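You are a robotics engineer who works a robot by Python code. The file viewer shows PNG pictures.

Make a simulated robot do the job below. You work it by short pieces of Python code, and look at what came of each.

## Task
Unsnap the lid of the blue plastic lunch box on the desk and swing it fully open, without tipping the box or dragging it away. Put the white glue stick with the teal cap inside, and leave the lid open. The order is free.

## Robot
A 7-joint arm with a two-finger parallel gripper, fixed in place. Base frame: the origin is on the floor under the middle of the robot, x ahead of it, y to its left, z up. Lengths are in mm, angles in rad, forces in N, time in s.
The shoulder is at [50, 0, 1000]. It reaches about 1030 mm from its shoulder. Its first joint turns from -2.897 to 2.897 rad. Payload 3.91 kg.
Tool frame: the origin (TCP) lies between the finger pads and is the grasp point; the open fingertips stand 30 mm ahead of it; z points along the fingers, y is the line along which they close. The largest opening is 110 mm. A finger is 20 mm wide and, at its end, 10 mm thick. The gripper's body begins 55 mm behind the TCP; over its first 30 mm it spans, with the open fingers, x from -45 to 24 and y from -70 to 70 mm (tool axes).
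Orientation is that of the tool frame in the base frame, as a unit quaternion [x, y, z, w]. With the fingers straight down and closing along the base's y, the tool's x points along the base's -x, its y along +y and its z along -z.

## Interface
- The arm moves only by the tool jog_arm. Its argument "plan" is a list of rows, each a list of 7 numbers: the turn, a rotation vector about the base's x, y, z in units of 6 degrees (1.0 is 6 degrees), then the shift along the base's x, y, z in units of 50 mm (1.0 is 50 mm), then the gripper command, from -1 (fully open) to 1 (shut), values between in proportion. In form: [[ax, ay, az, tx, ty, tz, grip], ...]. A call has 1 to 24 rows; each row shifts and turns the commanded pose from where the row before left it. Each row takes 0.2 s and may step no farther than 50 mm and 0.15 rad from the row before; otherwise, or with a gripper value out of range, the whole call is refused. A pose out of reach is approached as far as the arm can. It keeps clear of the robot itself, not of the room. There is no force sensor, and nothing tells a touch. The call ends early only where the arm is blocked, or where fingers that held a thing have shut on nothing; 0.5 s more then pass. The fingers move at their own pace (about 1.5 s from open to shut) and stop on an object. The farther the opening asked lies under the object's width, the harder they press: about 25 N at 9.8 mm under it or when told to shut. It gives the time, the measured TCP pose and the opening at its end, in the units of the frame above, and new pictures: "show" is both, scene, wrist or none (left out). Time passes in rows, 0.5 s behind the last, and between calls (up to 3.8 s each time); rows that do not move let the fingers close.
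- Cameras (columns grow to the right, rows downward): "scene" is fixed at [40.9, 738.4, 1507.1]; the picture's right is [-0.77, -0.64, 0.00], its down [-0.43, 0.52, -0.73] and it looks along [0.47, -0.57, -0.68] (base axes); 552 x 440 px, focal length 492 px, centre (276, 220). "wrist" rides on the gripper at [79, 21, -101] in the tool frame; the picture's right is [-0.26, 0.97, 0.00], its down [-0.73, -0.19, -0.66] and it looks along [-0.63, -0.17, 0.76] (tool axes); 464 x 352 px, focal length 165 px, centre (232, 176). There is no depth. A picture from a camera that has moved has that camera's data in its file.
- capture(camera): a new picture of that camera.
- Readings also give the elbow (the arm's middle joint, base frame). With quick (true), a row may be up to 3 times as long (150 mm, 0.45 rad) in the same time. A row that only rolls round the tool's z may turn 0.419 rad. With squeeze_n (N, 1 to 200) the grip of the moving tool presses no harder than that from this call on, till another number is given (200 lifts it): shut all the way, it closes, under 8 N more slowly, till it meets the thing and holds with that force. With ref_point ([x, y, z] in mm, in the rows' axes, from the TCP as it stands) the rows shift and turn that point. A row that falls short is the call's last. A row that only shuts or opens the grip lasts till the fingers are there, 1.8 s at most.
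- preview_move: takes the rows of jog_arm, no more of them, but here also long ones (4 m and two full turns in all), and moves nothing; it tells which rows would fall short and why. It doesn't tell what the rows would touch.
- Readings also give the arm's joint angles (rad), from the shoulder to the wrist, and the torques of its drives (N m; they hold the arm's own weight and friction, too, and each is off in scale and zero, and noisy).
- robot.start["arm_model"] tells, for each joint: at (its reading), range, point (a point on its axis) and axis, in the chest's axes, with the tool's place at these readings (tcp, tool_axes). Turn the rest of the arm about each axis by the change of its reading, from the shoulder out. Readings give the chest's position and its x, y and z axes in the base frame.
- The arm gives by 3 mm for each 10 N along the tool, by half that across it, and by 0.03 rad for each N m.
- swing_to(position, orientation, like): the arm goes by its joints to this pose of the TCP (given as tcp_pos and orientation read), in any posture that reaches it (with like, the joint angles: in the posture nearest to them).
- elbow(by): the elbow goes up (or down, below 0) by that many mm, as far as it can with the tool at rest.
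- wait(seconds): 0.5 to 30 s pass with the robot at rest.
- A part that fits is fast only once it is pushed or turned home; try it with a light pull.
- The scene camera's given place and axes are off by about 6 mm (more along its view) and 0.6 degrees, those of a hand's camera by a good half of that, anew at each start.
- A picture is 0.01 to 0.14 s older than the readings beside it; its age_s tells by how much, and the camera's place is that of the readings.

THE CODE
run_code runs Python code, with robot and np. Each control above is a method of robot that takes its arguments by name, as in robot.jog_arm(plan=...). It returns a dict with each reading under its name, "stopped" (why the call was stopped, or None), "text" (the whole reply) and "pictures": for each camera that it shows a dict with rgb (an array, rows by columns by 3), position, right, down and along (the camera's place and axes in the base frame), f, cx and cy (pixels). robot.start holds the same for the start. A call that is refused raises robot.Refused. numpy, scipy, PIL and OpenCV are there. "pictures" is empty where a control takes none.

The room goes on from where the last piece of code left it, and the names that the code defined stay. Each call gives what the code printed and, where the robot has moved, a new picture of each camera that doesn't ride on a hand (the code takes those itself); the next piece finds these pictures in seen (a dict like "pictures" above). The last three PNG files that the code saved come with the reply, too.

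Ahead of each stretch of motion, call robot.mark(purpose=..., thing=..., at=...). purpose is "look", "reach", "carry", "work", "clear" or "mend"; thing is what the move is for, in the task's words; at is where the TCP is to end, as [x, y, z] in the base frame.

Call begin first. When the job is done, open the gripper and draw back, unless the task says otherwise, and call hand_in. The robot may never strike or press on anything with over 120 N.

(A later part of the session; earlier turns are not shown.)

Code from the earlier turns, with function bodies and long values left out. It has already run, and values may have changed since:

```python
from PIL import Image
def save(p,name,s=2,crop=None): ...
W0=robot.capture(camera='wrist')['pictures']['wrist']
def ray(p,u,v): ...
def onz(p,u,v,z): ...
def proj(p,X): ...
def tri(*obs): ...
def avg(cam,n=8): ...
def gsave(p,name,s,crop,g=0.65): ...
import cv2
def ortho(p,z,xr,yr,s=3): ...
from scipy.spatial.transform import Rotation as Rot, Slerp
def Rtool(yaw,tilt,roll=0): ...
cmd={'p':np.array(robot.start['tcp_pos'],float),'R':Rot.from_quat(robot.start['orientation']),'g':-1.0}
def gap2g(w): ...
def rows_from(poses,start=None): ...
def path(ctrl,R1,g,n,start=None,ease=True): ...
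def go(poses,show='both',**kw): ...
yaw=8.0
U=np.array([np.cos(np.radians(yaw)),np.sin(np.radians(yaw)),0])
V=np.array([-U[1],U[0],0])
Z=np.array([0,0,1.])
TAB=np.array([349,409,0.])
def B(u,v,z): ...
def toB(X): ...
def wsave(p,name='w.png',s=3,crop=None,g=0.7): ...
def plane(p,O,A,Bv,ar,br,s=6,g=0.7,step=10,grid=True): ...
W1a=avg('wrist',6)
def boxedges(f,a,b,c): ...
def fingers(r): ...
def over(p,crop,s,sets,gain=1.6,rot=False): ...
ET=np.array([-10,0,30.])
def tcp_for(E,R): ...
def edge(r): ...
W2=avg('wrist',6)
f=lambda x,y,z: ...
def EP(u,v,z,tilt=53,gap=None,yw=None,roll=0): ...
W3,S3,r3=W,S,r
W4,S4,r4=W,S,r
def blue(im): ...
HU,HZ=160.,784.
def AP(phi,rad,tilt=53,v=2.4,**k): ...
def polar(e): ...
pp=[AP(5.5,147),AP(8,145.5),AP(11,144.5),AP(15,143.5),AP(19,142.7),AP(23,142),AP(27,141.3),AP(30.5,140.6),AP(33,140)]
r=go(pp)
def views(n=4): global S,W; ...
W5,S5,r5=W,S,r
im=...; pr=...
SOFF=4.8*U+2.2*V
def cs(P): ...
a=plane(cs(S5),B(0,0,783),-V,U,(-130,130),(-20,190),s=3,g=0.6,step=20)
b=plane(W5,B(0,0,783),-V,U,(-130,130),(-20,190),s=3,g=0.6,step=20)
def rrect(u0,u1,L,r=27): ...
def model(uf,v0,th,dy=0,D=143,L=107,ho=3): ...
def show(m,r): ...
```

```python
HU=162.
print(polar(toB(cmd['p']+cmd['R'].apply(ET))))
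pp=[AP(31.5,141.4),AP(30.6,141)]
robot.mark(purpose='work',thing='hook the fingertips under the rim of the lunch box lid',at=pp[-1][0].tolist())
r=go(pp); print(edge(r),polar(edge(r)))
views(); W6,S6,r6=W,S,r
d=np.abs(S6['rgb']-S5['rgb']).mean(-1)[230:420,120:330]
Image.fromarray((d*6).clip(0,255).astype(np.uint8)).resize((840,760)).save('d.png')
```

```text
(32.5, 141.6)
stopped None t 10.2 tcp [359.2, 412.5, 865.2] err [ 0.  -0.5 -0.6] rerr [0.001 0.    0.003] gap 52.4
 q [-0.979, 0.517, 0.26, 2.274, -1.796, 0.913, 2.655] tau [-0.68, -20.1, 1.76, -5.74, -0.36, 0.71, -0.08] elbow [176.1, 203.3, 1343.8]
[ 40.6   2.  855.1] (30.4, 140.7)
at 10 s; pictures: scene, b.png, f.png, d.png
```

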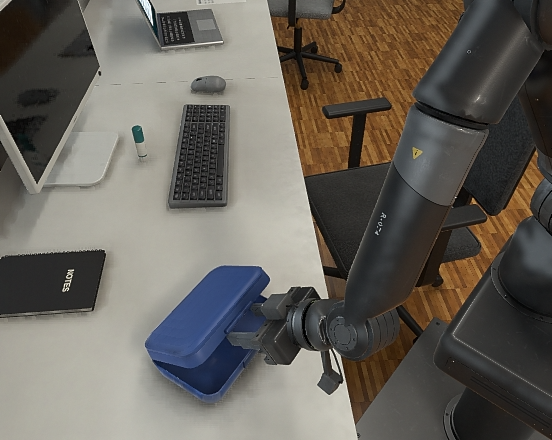

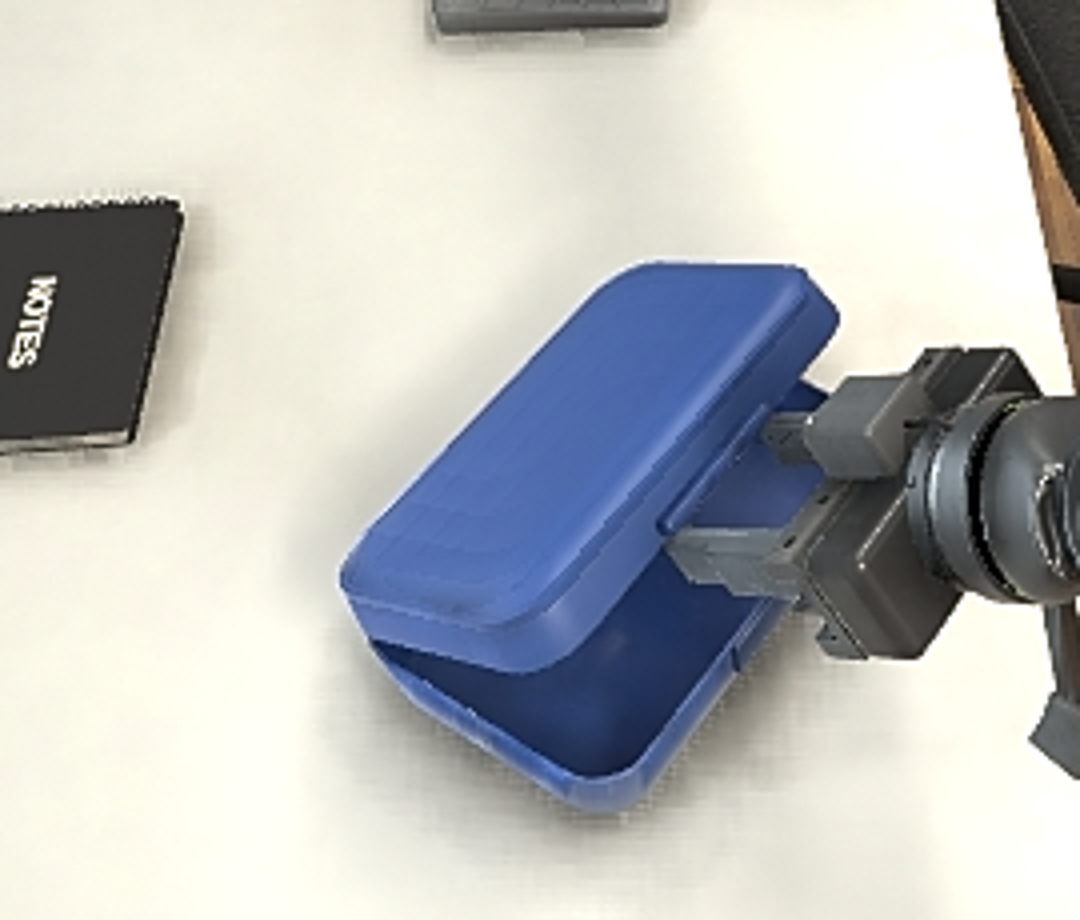

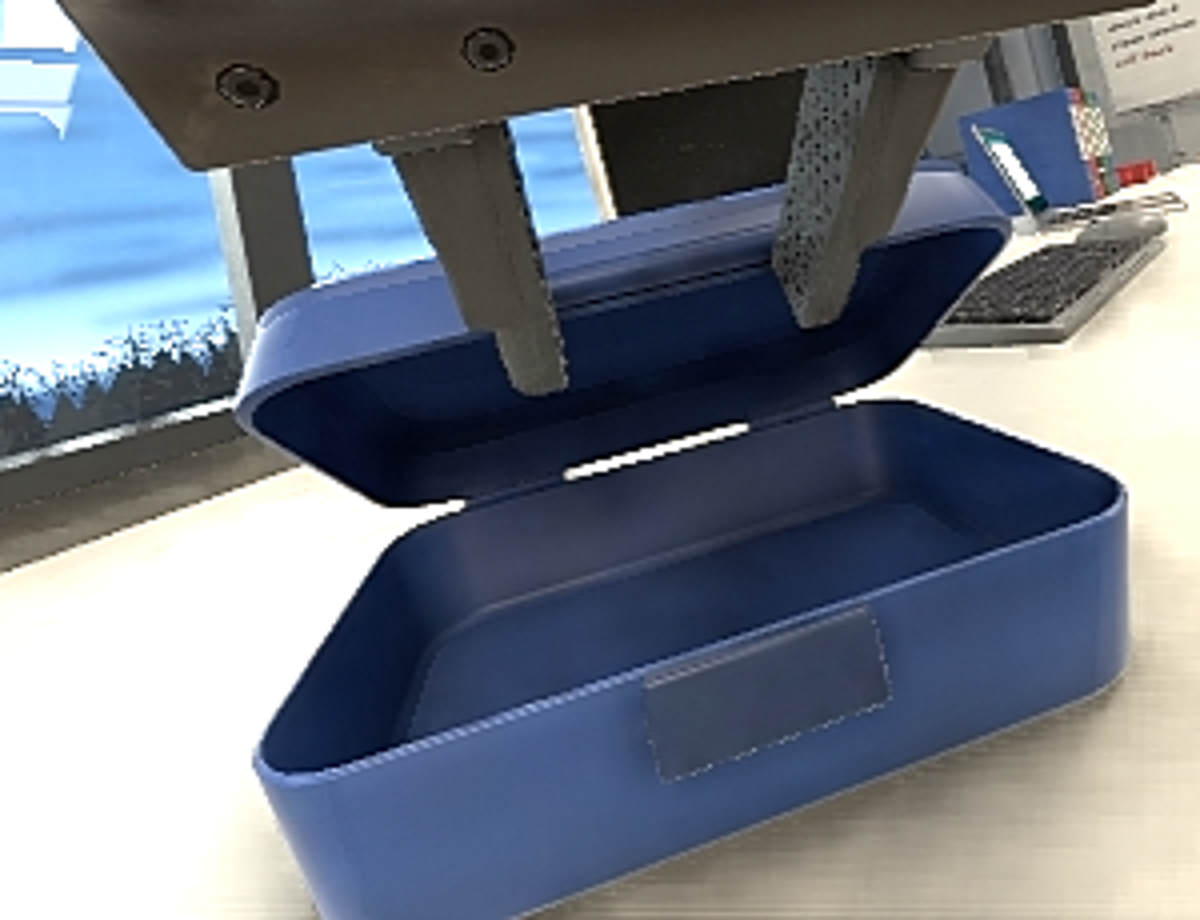

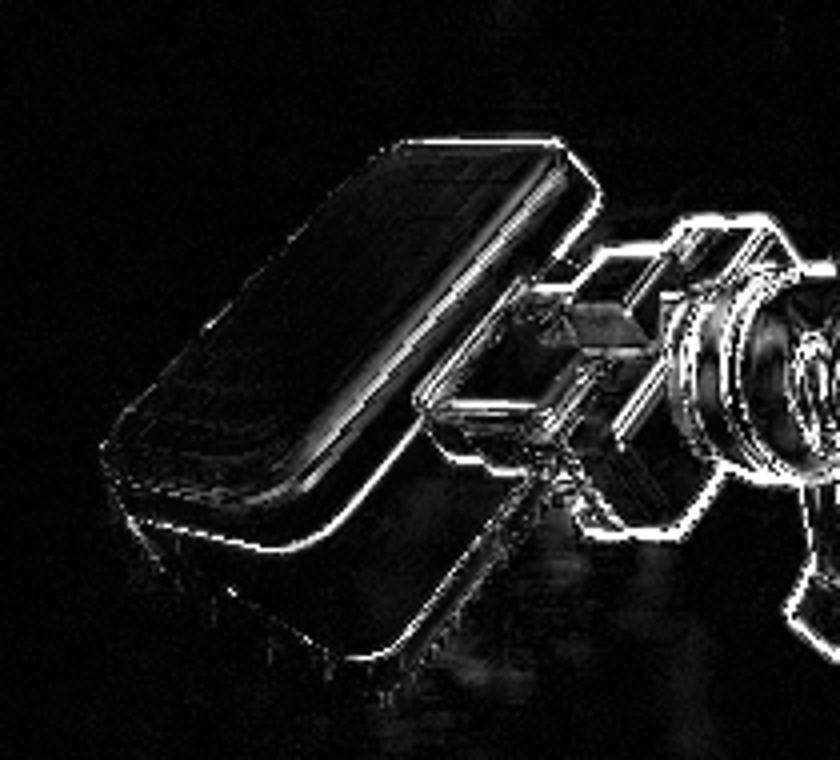

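```python
from scipy.optimize import least_squares
from scipy.spatial import cKDTree
def wpt(P): return np.array([[400-x/4,230-y/4] for x,y in P])
def spt(P): return np.array([[60+x/4,200+y/4] for x,y in P])
# outer rim points picked in the zooms of the last pictures
wb=wpt([(255,758),(300,678),(350,590),(395,538),(440,516),(570,479),(745,433),(880,400),(960,414),(1050,450),(1115,480),(1127,500),(1000,556),(900,591),(640,676),(450,739),(340,774),(290,778)])
wl=wpt([(237,410),(275,378),(350,354),(460,329),(600,297),(750,263),(900,230),(980,216),(1012,235),(970,295),(915,355),(860,390),(745,422),(570,468),(440,502),(385,506),(330,483),(275,447)])
sb=spt([(430,698),(480,728),(540,764),(600,781),(650,760),(700,697),(730,657),(815,385)])
sl=spt([(400,648),(450,660),(510,672),(560,660),(600,617),(640,568),(800,373),(830,337),(840,318)])
def dense(E): return np.concatenate([a+(b-a)*np.linspace(0,1,int(np.linalg.norm(b-a)*8)+2)[:,None] for a,b in E])
def camadj(P,rv,t):
    q=dict(P);R=Rot.from_rotvec(rv)
    for k in('right','down','along'): q[k]=R.apply(P[k])
    q['position']=P['position']+t; return q
def res(x):
    uf,v0,th,dy,D,L,ho=x[:7]
    m=model(uf,v0,th,dy,D,L,ho); b=dense(m[0][0][:28]); l=dense(m[1][0][:28])
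    Wc=camadj(W6,x[7:10]/1000,x[10:13]); Sc=camadj(cs(S6),[0,0,0],np.r_[x[13:15],0])
    out=[cKDTree(proj(c,X)).query(p)[0] for c,X,p in((Wc,b,wb),(Wc,l,wl),(Sc,b,sb),(Sc,l,sl))]
    E=cmd['p']+cmd['R'].apply(ET)
    return np.concatenate(out+[x[7:10]/12,x[10:13]/4,x[13:15]/3,proj(Wc,E)-proj(W6,E)-[-1,0.2]])
s=least_squares(res,[23,0,30,0,136,105,3]+[0.01]*8,diff_step=None,x_scale=1,jac='3-point')
print(s.x.round(2),np.sqrt(np.mean(s.fun**2)),'hinge u',s.x[0]+s.x[4]+s.x[6])
show(model(*s.x[:7]),r)
```

```text
[ 21.4   -0.41  31.01   0.05 137.49 107.26   3.98   4.43   4.62  -0.54
  -1.51   1.12   2.13   0.05  -1.67] 0.4720685275694235 hinge u 162.86468142769417
at 10 s; pictures: b.png, f.png
```

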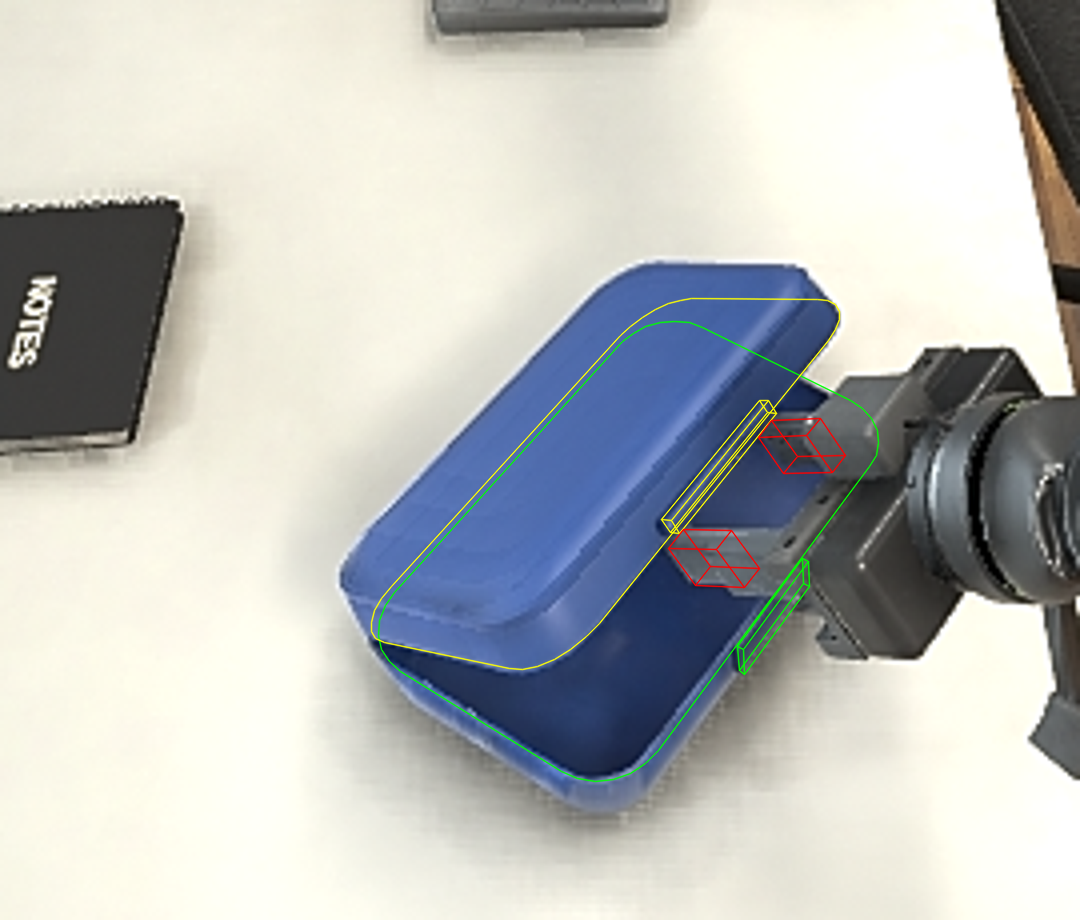

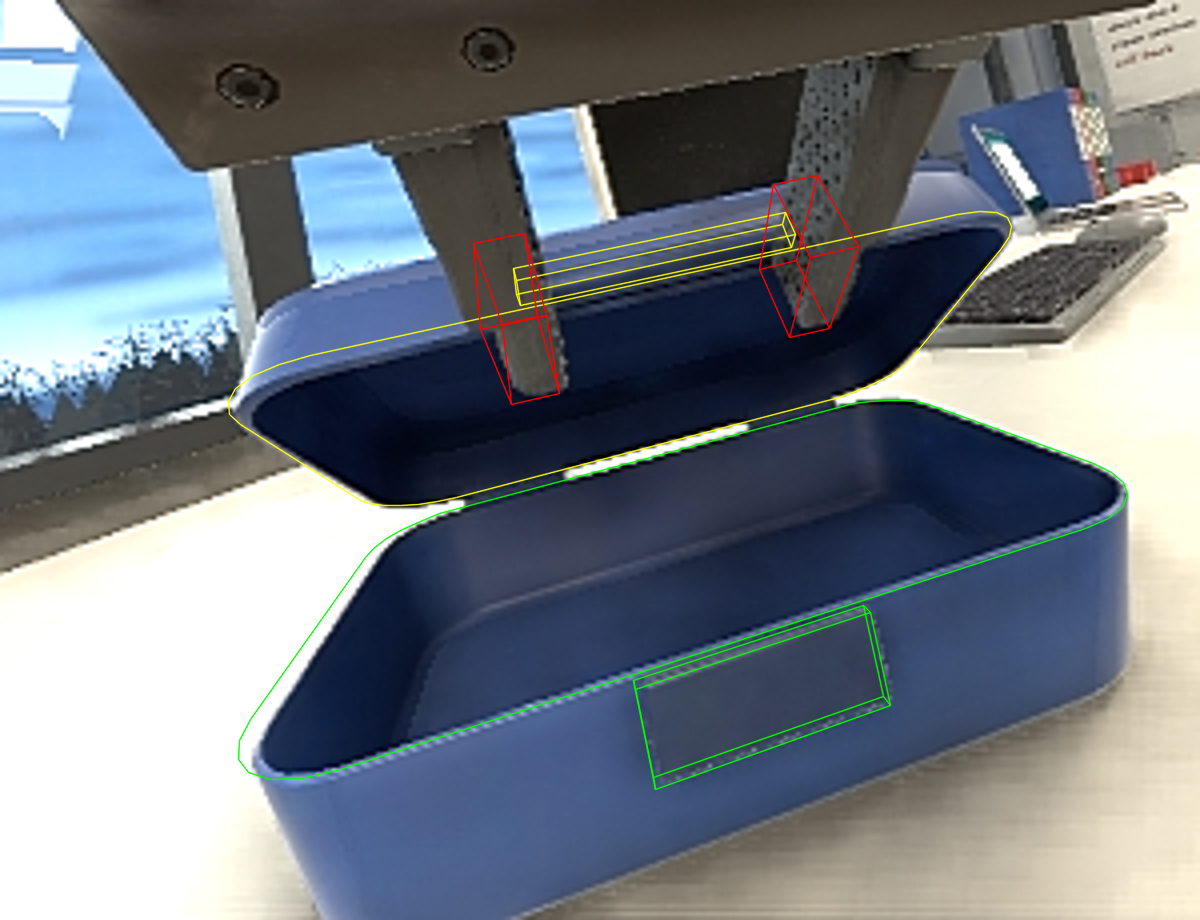

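```python
HU=163.
print(polar(toB(cmd['p']+cmd['R'].apply(ET))))
pp=[AP(32.5,141.2,49.5),AP(36,141,43.5),AP(40,141,36.5),AP(44,140.9,29.5),AP(48,140.8,23),AP(51.5,140.5,17),AP(54,139.8,13.5),AP(55.3,138.3,12.3),AP(56,136.5,12)]
print(robot.preview_move(plan=rows_from(pp))['text'])
robot.mark(purpose='work',thing='swing the lid of the blue lunch box open',at=pp[-1][0].tolist())
r=go(pp); print(edge(r),polar(edge(r)))
views(); W7,S7,r7=W,S,r
def fb(P):
    im=plane(P,B(0,0,745),-V,U,(-80,-60),(-10,70),s=4,g=1,grid=False); pr=blue(im).mean(1)[::-1]
    return -10+np.argmax(pr>0.06)/4
print(fb(S6),fb(S7))
```

```text
(30.4, 141.9)
every row is in reach
stopped None t 12.4 tcp [419.0, 420.0, 924.7] err [ 0.4 -1.3  0.3] rerr [ 0.002  0.005 -0.003] gap 52.4
 q [-0.442, 0.48, 0.576, 1.895, -0.593, 0.775, 1.23] tau [-0.67, -20.74, 3.22, -8.82, -0.19, -0.41, -0.06] elbow [242.8, 114.9, 1358.2]
[ 86.7   1.1 897.4] (56.1, 136.7)
25.0 28.25
at 12 s; pictures: scene, b.png, f.png
```

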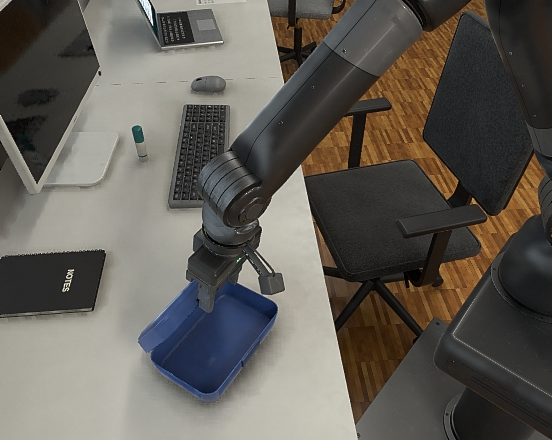

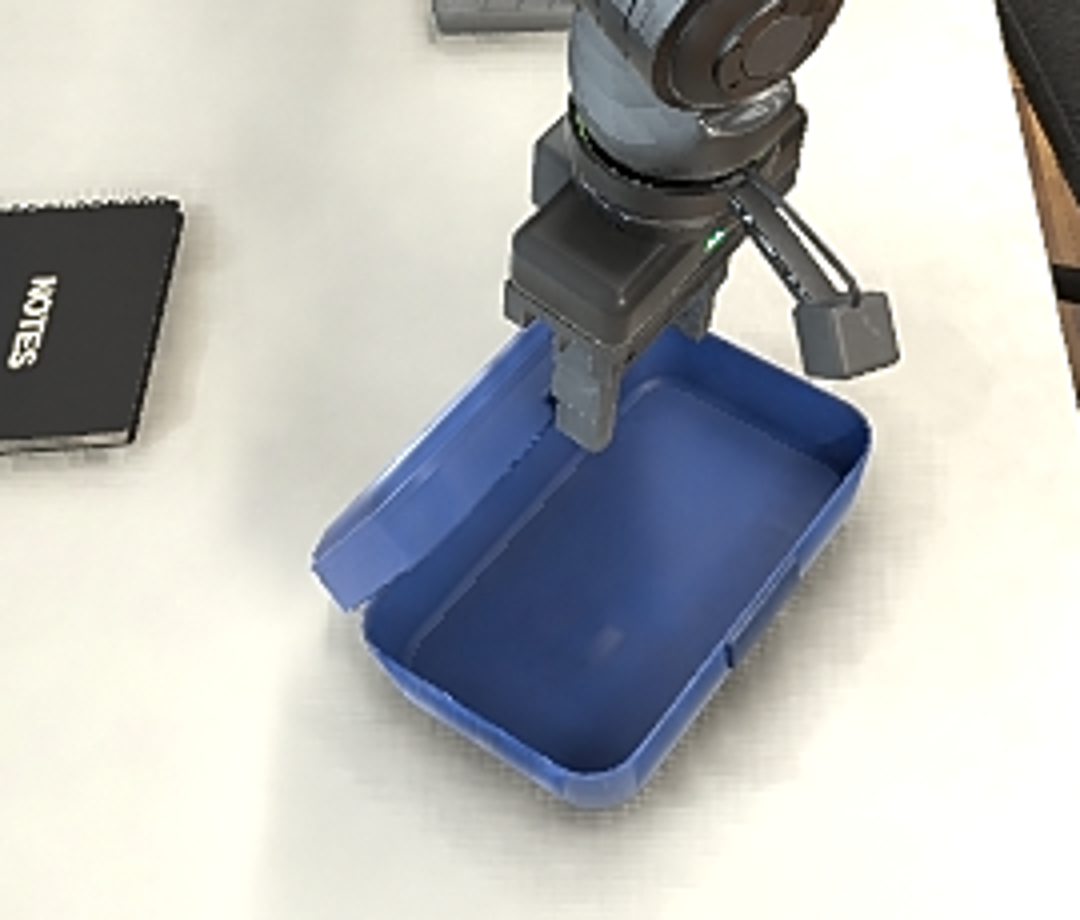

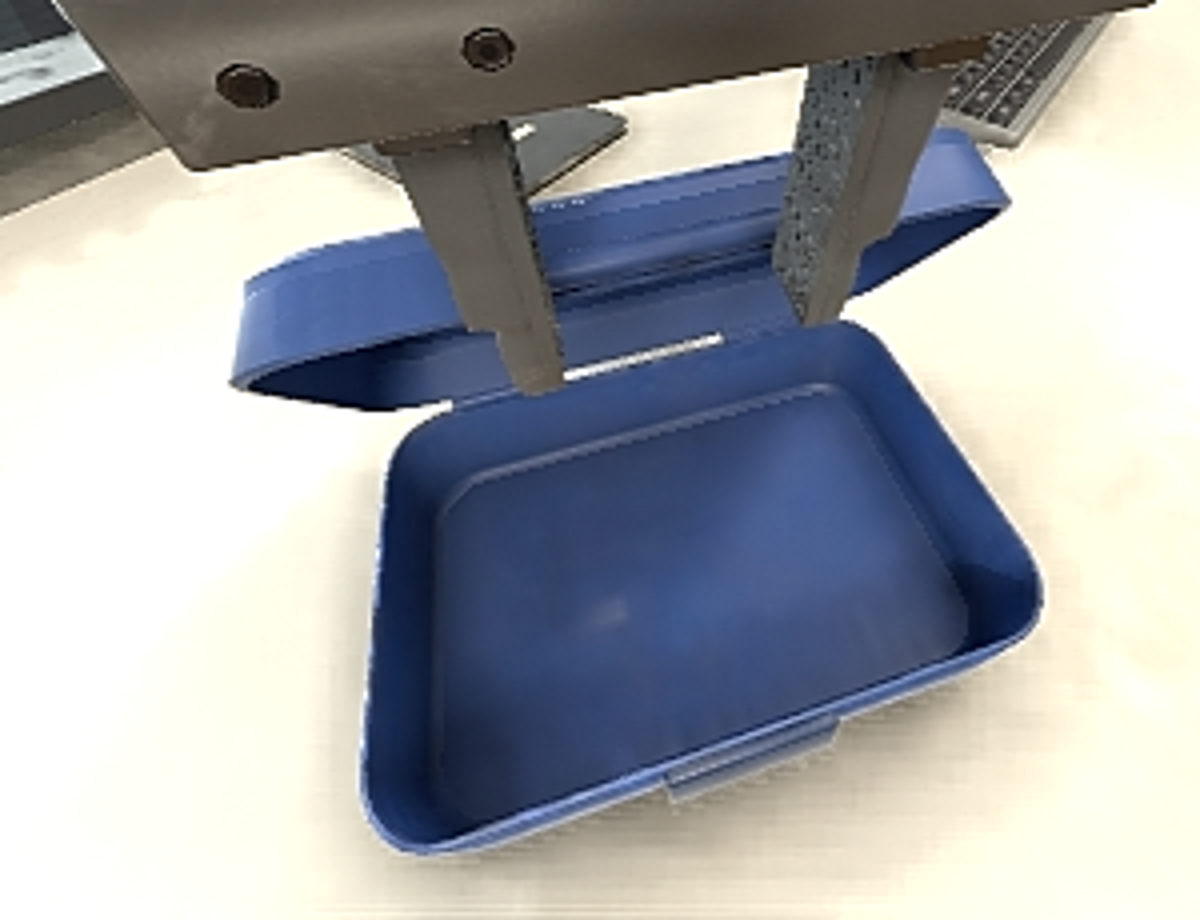

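```python
HU=166.1
show(model(24.7,0,55.5,0,137.5,106.5,4),r)
from matplotlib.path import Path as MP
```

```text
Traceback (most recent call last):
  File "code19", line 4, in <module>
    from matplotlib.path import Path as MP
ModuleNotFoundError: No module named 'matplotlib'
at 12 s; pictures: b.png, f.png
```

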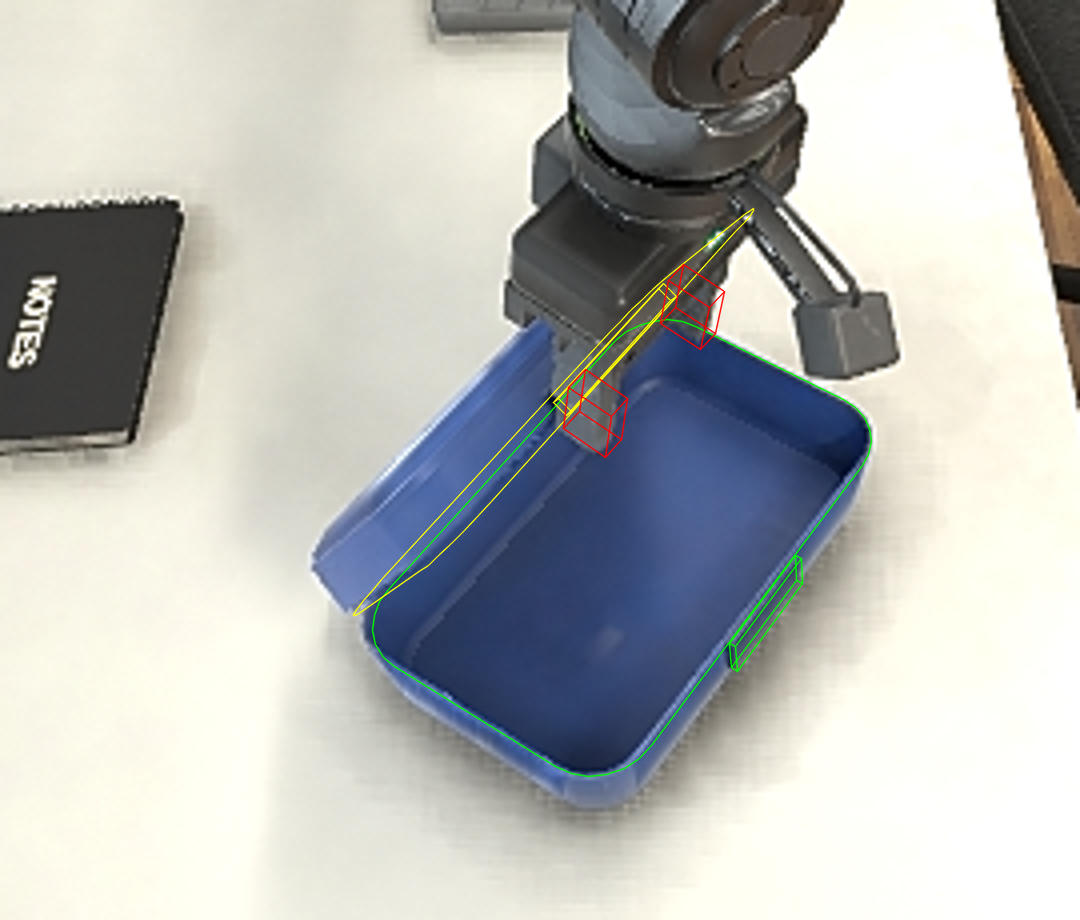

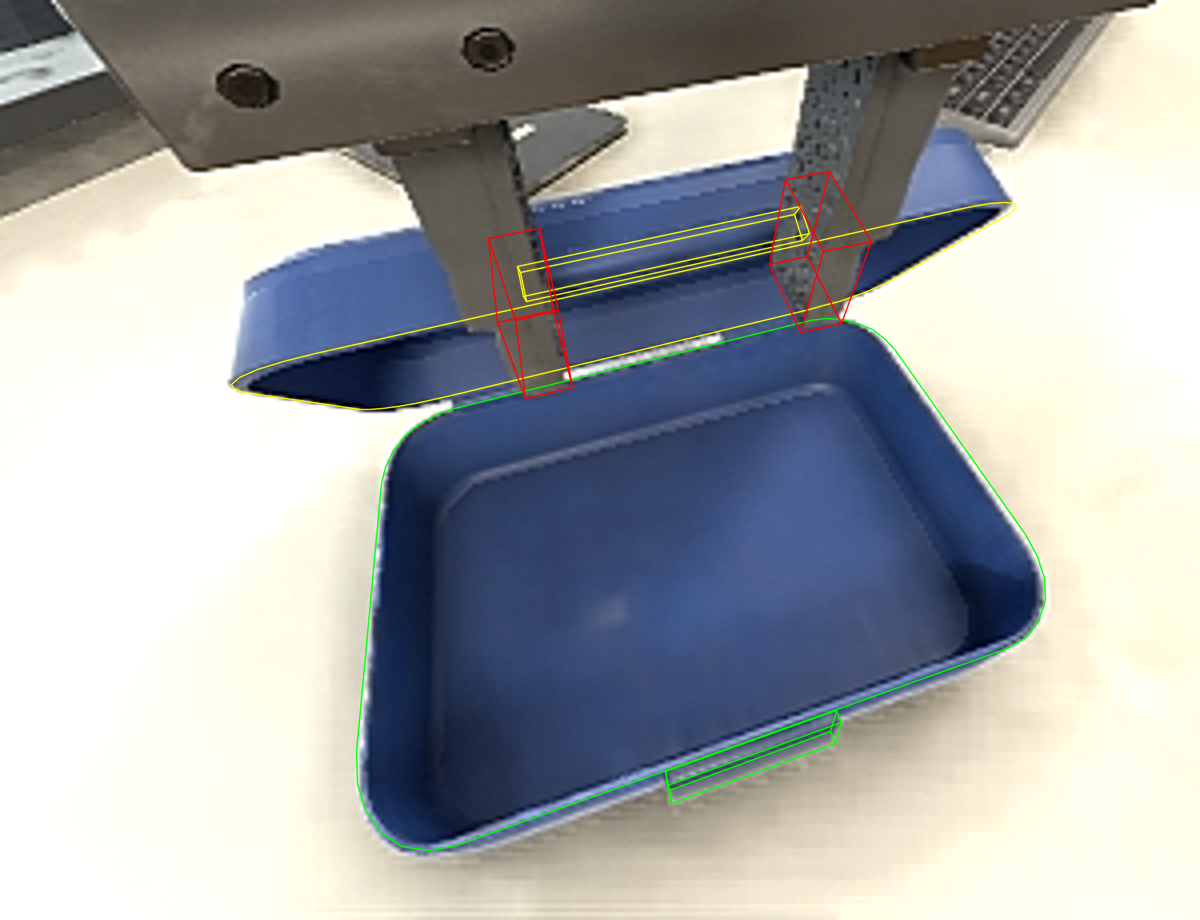

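```python
def frame(th):
    t=np.radians(th); return -np.cos(t)*U+np.sin(t)*Z, np.sin(t)*U+np.cos(t)*Z
def KP(th,rA,nA,vA,lead,pre,twist,lean,gap):
    er,en=frame(th)
    R=Rot.from_rotvec(en*np.radians(lean))*Rot.from_rotvec(er*np.radians(twist))*Rot.from_rotvec(en*np.radians(pre))*Rtool(yaw,90-th-lead)
    PA=B(HU,vA,HZ)+rA*er+nA*en
    return PA-R.apply([-10,gap/2,30]),R,gap2g(gap)
def boxpts(a,b,c,d=1.5):
    return np.concatenate([p+(q-p)*np.linspace(0,1,int(np.linalg.norm(q-p)/d)+2)[:,None] for p,q in boxedges(lambda *x:np.array(x,float),a,b,c)])
def fpts(pose,side):
    p,R,g=pose; h=(1-g)*55/2
    P=np.concatenate([boxpts((-10,10),(side*h,side*(h+9)),(10,30),0.5),boxpts((-10,10),(side*h,side*(h+16)),(-55,10),1)])
    return p+R.apply(P)
# lid section raster (r,n), 10 px/mm
sec=np.zeros((500,1700),np.uint8); 
cv2.fillPoly(sec,[(np.array([(141.5,1),(137,20),(135,25),(130,28),(120,30),(20,30),(8,20),(4,1),(6,1),(10,19),(20,27),(120,27),(132,24),(135,19),(139,1)])*10).astype(np.int32)],1)
secl=sec.copy(); cv2.rectangle(secl,(1390,20),(1470,95),1,-1)
DT=[cv2.distanceTransform(1-np.pad(m,300),cv2.DIST_L2,5)/10 for m in (sec,secl)]
def clear(P,th):
    er,en=frame(th); d=P-B(HU,0,HZ); rr=d@er; nn=d@en; vv=d@V
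    i=(nn*10+300).astype(int).clip(0,1099); j=(rr*10+300).astype(int).clip(0,2299)
    return np.minimum(np.hypot(DT[0][i,j],np.maximum(abs(vv)-107,0)),np.hypot(DT[1][i,j],np.maximum(abs(vv)-34,0))).min()
def report(poses,ths):
    for ps,th in zip(poses,ths):
        A,Bf=fpts(ps,1),fpts(ps,-1)
        T=np.arange(th-30,th+35,0.25)
        a=[t for t in T if clear(A,t)<0.3]; b=[t for t in T if clear(Bf,t)<0.3]
        tm=max(a) if a else None
        def rad(P): d=P-B(HU,0,HZ); k=np.hypot(d@U,d@Z); return round(k.min(),1),round(float(d[k.argmin()]@V))
        print(round(th,1),'A pushes to',tm,'B blocks',(min(b),max(b)) if b else None,'B clear',round(float(clear(Bf,tm)),1) if tm else None,'rA',*rad(A),'rB',*rad(Bf),'axis',(toB(TAB+100*ps[1].apply([0,0,1]))/100).round(2))
K=[(57,137,0,25,20,-4,0,0,66),(58,134,0,22,16,-8,0,0,80),(59,132,0,22,12,-10,0,0,80),(60,131.5,0,22,9,-10.5,1,0,80),
(60.5,131.5,0,22,6,-11,7,0,80),(61,131.5,0,22,4,-11,15,0,80),(61,131.5,0,22,2,-11,23,0,80),(61,131.5,0,22,0,-10,31,0,80),(61,131.5,0,22,-2,-8,39,0,80),(61,131.5,0,22,-3,-6,46,2,80),
(61,131.5,0,22,-3,-4,52,6,80),(61,131.5,0,22,-3,-3,56,12,80),(61,131.5,0,22,-3,-2,58,19,80)]
K=[tuple(map(float,k)) for k in K]
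report([KP(55,138.5,0,28,23,0,0,0,52)]+[KP(*k) for k in K],[55]+[k[0] for k in K])
```

```text
55 A pushes to 55.5 B blocks (np.float64(44.25), np.float64(55.5)) B clear 0.0 rA 138.5 28 rB 138.5 -24 axis [ 0.21 -0.   -0.98]
57.0 A pushes to 57.5 B blocks (np.float64(56.25), np.float64(56.5)) B clear 2.2 rA 136.4 34 rB 141.6 -41 axis [ 0.22 -0.07 -0.97]
58.0 A pushes to 58.75 B blocks None B clear 4.6 rA 132.7 31 rB 145.1 -57 axis [ 0.27 -0.13 -0.95]
59.0 A pushes to 59.5 B blocks None B clear 4.8 rA 130.4 31 rB 145.9 -57 axis [ 0.32 -0.17 -0.93]
60.0 A pushes to 60.25 B blocks None B clear 4.6 rA 129.9 31 rB 146.1 -57 axis [ 0.35 -0.18 -0.92]
60.5 A pushes to 60.5 B blocks None B clear 6.1 rA 129.8 31 rB 147.1 -56 axis [ 0.41 -0.2  -0.89]
61.0 A pushes to 60.75 B blocks None B clear 6.7 rA 129.8 31 rB 147.8 -56 axis [ 0.46 -0.2  -0.86]
61.0 A pushes to 60.5 B blocks None B clear 8.6 rA 129.8 30 rB 148.0 -58 axis [ 0.51 -0.19 -0.84]
61.0 A pushes to 60.25 B blocks None B clear 9.2 rA 130.0 30 rB 147.3 -56 axis [ 0.56 -0.15 -0.82]
61.0 A pushes to 60.25 B blocks None B clear 12.8 rA 130.4 29 rB 146.0 -52 axis [ 0.58 -0.09 -0.81]
61.0 A pushes to 60.25 B blocks None B clear 18.3 rA 130.7 20 rB 143.1 -48 axis [ 0.58 -0.   -0.82]
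61.0 A pushes to 60.25 B blocks (np.float64(74.25), np.float64(86.5)) B clear 23.9 rA 129.4 6 rB 138.8 -43 axis [ 0.56  0.1  -0.82]
61.0 A pushes to 60.25 B blocks (np.float64(73.5), np.float64(90.5)) B clear 26.8 rA 127.5 6 rB 133.7 -39 axis [ 0.54  0.22 -0.82]
61.0 A pushes to 60.25 B blocks (np.float64(74.0), np.float64(93.0)) B clear 28.3 rA 125.4 6 rB 127.4 -35 axis [ 0.5   0.35 -0.79]
at 12 s; pictures: none, as the robot has not moved
```

```python
def RL(th,lead,twist,lean):
    er,en=frame(th)
    return Rot.from_rotvec(V*np.radians(lead))*Rot.from_rotvec(en*np.radians(lean))*Rot.from_rotvec(er*np.radians(twist))*Rtool(yaw,90-th)
def KP2(th,rA,vA,lead,twist,lean,gap):
    R=RL(th,lead,twist,lean); PA=B(HU,vA,HZ)+rA*frame(th)[0]
    return PA-R.apply([-10,gap/2,30]),R,gap2g(gap)
K=[(56,138.3,28.5,22,0,-1.5,56),(57.5,137.5,27,20.5,0,-4,66),(59,135.5,25,19,0,-6.5,76),(60,134,24,17,2,-8.5,80),(61,133,24,15.5,8,-10,80),(62,133,24,14.5,15.5,-10,80),(62.5,133,24,14,23.5,-9.5,80),
(63,133,24,14,31.5,-8.5,80),(63.5,133,24,14,39,-6.5,80),(64,133,24,14,46,-3,80),(64.5,133,24,14,52,2,80),(65.5,133.5,24,13.5,57,8,80),(67,134,24,12,60,13,80)]
pp=[KP2(*k) for k in K]
report(pp,[k[0] for k in K])
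rw=np.array(rows_from(pp)); print((np.linalg.norm(rw[:,:3],axis=1)*np.radians(6)).round(3))
print(robot.preview_move(plan=rw.tolist())['text'])
```

```text
56 A pushes to 56.5 B blocks (np.float64(45.75), np.float64(56.5)) B clear 0.0 rA 138.1 37 rB 139.7 -27 axis [ 0.21 -0.03 -0.98]
57.5 A pushes to 58.0 B blocks None B clear 0.7 rA 136.9 36 rB 141.8 -39 axis [ 0.21 -0.07 -0.98]
59 A pushes to 59.75 B blocks None B clear 2.1 rA 134.5 34 rB 143.7 -51 axis [ 0.21 -0.11 -0.97]
60 A pushes to 60.75 B blocks None B clear 3.7 rA 132.8 33 rB 144.6 -55 axis [ 0.22 -0.15 -0.96]
61 A pushes to 61.75 B blocks None B clear 4.5 rA 131.9 33 rB 144.0 -54 axis [ 0.23 -0.17 -0.96]
62 A pushes to 62.5 B blocks None B clear 4.4 rA 132.2 33 rB 142.6 -52 axis [ 0.23 -0.17 -0.96]
62.5 A pushes to 63.0 B blocks (np.float64(73.5), np.float64(76.5)) B clear 4.1 rA 132.6 32 rB 141.2 -48 axis [ 0.23 -0.16 -0.96]
63 A pushes to 63.5 B blocks (np.float64(71.75), np.float64(82.5)) B clear 3.4 rA 133.0 24 rB 139.5 -43 axis [ 0.22 -0.15 -0.96]
63.5 A pushes to 64.0 B blocks (np.float64(68.0), np.float64(87.0)) B clear 7.2 rA 133.0 24 rB 137.2 -42 axis [ 0.22 -0.11 -0.97]
64 A pushes to 64.5 B blocks (np.float64(70.75), np.float64(90.75)) B clear 13.3 rA 133.0 24 rB 133.2 -46 axis [ 0.21 -0.05 -0.98]
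64.5 A pushes to 65.0 B blocks (np.float64(73.75), np.float64(93.75)) B clear 17.6 rA 133.0 24 rB 128.1 -41 axis [ 0.2   0.04 -0.98]
65.5 A pushes to 66.0 B blocks (np.float64(76.75), np.float64(96.75)) B clear 21.7 rA 133.5 24 rB 124.0 -36 axis [ 0.19  0.14 -0.97]
67 A pushes to 67.25 B blocks (np.float64(79.75), np.float64(99.25)) B clear 24.8 rA 132.7 7 rB 122.3 -32 axis [ 0.19  0.22 -0.96]
[0.026 0.044 0.044 0.051 0.107 0.131 0.14  0.142 0.137 0.137 0.137 0.136
 0.102]
every row is in reach
at 12 s; pictures: scene
```

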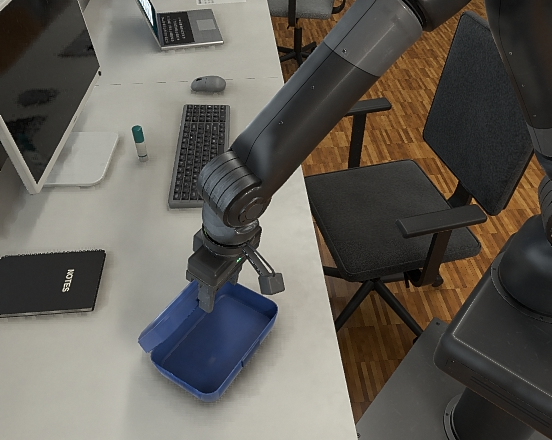

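```python
K=[(56,138.3,27,22,0,-1.5,56),(57.5,137.5,25,20.5,0,-4,68),(59,135.5,23.5,19,0,-6.5,80),(60,134,23,17,0,-8.5,80)]
pp=[KP2(*k) for k in K]
robot.mark(purpose='work',thing='swing the lid of the blue lunch box open',at=pp[-1][0].tolist())
r=go(pp)
def PAof(r): return toB(np.array(r['tcp_pos'])+Rot.from_quat(r['orientation']).apply([-10,r['finger_gap']/2,30]))
print(PAof(r),polar(PAof(r)))
views(); W8,S8,r8=W,S,r; print(fb(S))
show(model(24.7,0,60.7,0,137.5,106.5,4),r)
```

```text
stopped None t 13.8 tcp [430.9, 407.9, 933.0] err [-0.3 -0.4  0.5] rerr [-0.003 -0.001  0.   ] gap 80.3
 q [-0.503, 0.494, 0.524, 1.843, -0.651, 0.93, 1.26] tau [0.43, -21.42, 2.67, -9.4, -0.22, -0.11, -0.09] elbow [241.7, 128.4, 1353.8]
[ 98.7  22.7 900.5] (59.9, 134.6)
28.25
at 14 s; pictures: scene, b.png, f.png
```

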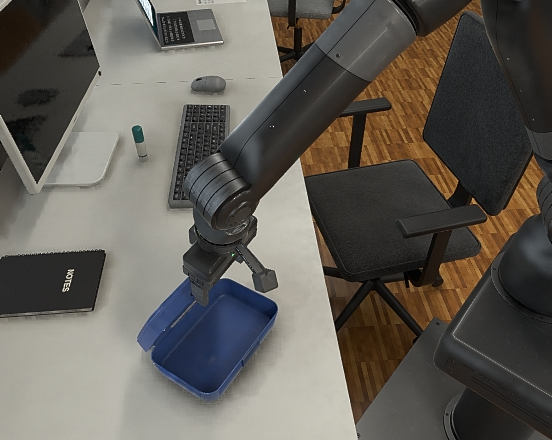

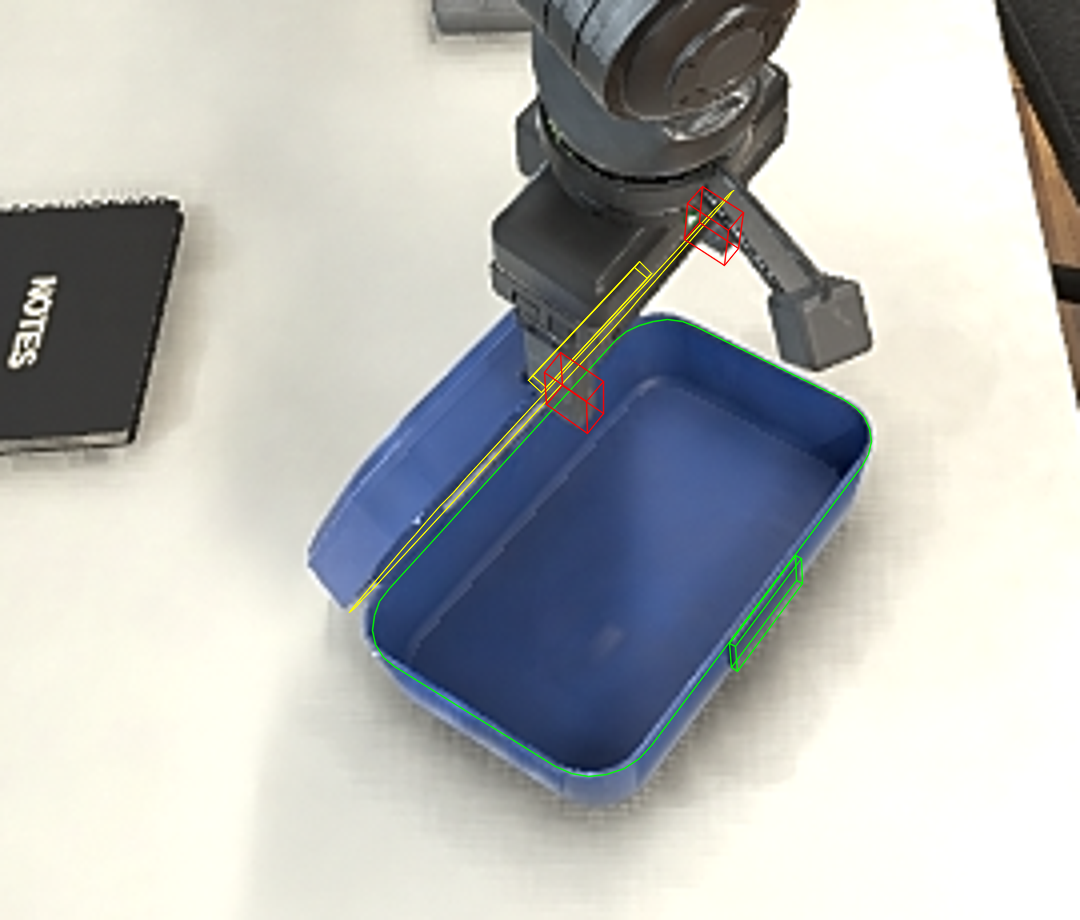

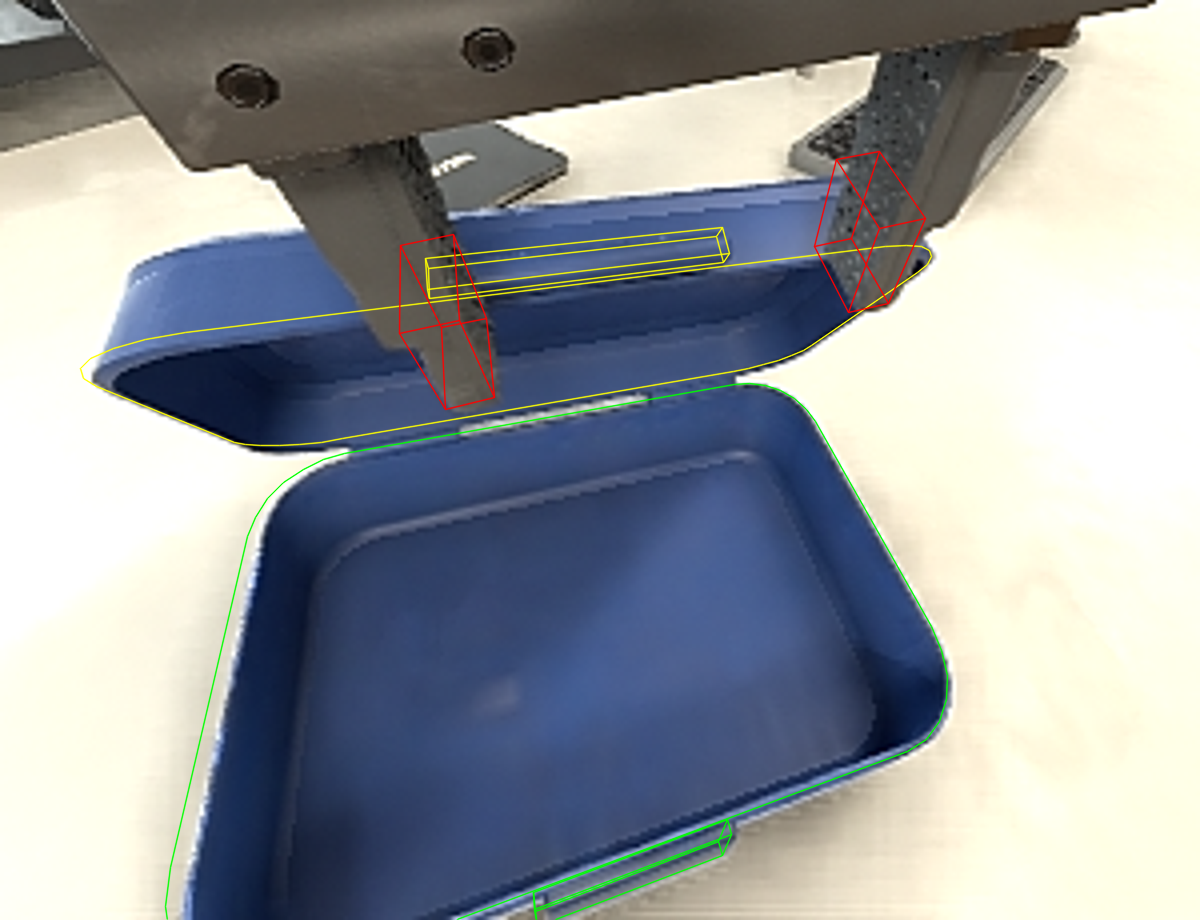

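```python
K=[(60.7,133.3,23,16,4,-10,80),(61.3,133,23,15,10,-10.7,80),(62,133,23,14,17,-10.7,80),(62.5,133,23,13.5,24.5,-10.3,80),
(63,133,23,13.5,32,-9.3,80),(63.5,133,23,14,39.5,-7,80),(64,133,23,14,46,-3,80),(64.5,133,23,14,52,2,80),(65.5,133,23,13.5,57,8,80),(67.5,133,23,12,60,13,80),
(70,133,23,10,62,17,80),(73,133,23,8.5,63,20,80),(76,133,23,7.5,64,22,80),(79,133,23,7,64,23,80),(82,133,23,7,64,23,80),(85,133,23,7,64,23,80),(87,133,23,7,64,23,80)]
pp=[KP2(*k) for k in K]
report(pp,[k[0] for k in K])
rw=np.array(rows_from(pp)); print((np.linalg.norm(rw[:,:3],axis=1)*np.radians(6)).round(3))
print(robot.preview_move(plan=rw.tolist())['text'])
```

```text
60.7 A pushes to 61.45 B blocks None B clear 4.9 rA 132.0 32 rB 145.4 -56 axis [ 0.23 -0.17 -0.96]
61.3 A pushes to 61.8 B blocks None B clear 5.5 rA 131.8 32 rB 144.6 -54 axis [ 0.23 -0.19 -0.96]
62 A pushes to 62.5 B blocks None B clear 5.5 rA 132.1 31 rB 143.5 -52 axis [ 0.24 -0.19 -0.95]
62.5 A pushes to 63.0 B blocks None B clear 5.3 rA 132.5 31 rB 142.4 -49 axis [ 0.24 -0.18 -0.96]
63 A pushes to 63.5 B blocks (np.float64(74.75), np.float64(81.75)) B clear 4.7 rA 133.0 27 rB 140.7 -44 axis [ 0.23 -0.16 -0.96]
63.5 A pushes to 64.0 B blocks (np.float64(69.5), np.float64(87.25)) B clear 8.1 rA 133.0 23 rB 137.8 -42 axis [ 0.22 -0.12 -0.97]
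64 A pushes to 64.5 B blocks (np.float64(70.75), np.float64(90.75)) B clear 13.3 rA 133.0 23 rB 133.2 -47 axis [ 0.21 -0.05 -0.98]
64.5 A pushes to 65.0 B blocks (np.float64(73.75), np.float64(93.75)) B clear 17.6 rA 133.0 23 rB 128.1 -42 axis [ 0.2   0.04 -0.98]
65.5 A pushes to 66.0 B blocks (np.float64(76.75), np.float64(96.75)) B clear 21.7 rA 133.0 23 rB 123.5 -37 axis [ 0.19  0.14 -0.97]
67.5 A pushes to 67.75 B blocks (np.float64(80.25), np.float64(99.75)) B clear 24.8 rA 131.7 6 rB 121.4 -33 axis [ 0.18  0.22 -0.96]
70 A pushes to 70.25 B blocks (np.float64(84.0), np.float64(103.0)) B clear 27.0 rA 129.9 6 rB 121.0 -30 axis [ 0.17  0.29 -0.94]
73 A pushes to 73.0 B blocks (np.float64(87.5), np.float64(106.5)) B clear 28.7 rA 128.7 6 rB 120.8 -28 axis [ 0.14  0.34 -0.93]
76 A pushes to 76.0 B blocks (np.float64(91.25), np.float64(109.75)) B clear 30.0 rA 127.8 6 rB 121.0 -26 axis [ 0.1   0.38 -0.92]
79 A pushes to 79.0 B blocks (np.float64(94.25), np.float64(112.75)) B clear 30.1 rA 127.5 6 rB 120.8 -26 axis [ 0.06  0.39 -0.92]
82 A pushes to 82.0 B blocks (np.float64(97.25), np.float64(115.75)) B clear 30.1 rA 127.5 6 rB 120.8 -26 axis [ 0.02  0.39 -0.92]
85 A pushes to 85.0 B blocks (np.float64(100.25), np.float64(118.75)) B clear 30.1 rA 127.5 6 rB 120.8 -26 axis [-0.03  0.39 -0.92]
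87 A pushes to 87.0 B blocks (np.float64(102.25), np.float64(120.75)) B clear 30.1 rA 127.5 6 rB 120.8 -26 axis [-0.06  0.39 -0.92]
[0.074 0.104 0.121 0.131 0.134 0.14  0.134 0.137 0.136 0.101 0.078 0.059
 0.048 0.047 0.052 0.052 0.035]
every row is in reach
at 14 s; pictures: scene
```

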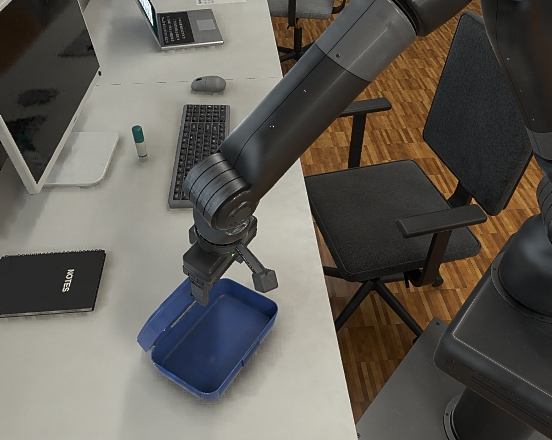

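```python
robot.mark(purpose='work',thing='swing the lid of the blue lunch box open',at=pp[-1][0].tolist())
r=go(pp)
print(PAof(r),polar(PAof(r)))
views(); W9,S9,r9=W,S,r; print(fb(S))
show(model(24.7,0,102,0,137.5,106.5,4),r)
```

```text
stopped None t 17.4 tcp [540.8, 421.7, 930.8] err [ 0. -1. -1.] rerr [-0.004  0.002  0.003] gap 80.3
 q [0.068, 0.876, 1.042, 1.587, -0.463, 0.883, -0.272] tau [-0.72, -26.13, 9.04, -7.41, 0.42, -0.42, -0.11] elbow [389.4, 10.6, 1255.9]
[158.7  21.9 915.8] (86.8, 132.0)
28.5
at 17 s; pictures: scene, b.png, f.png
```

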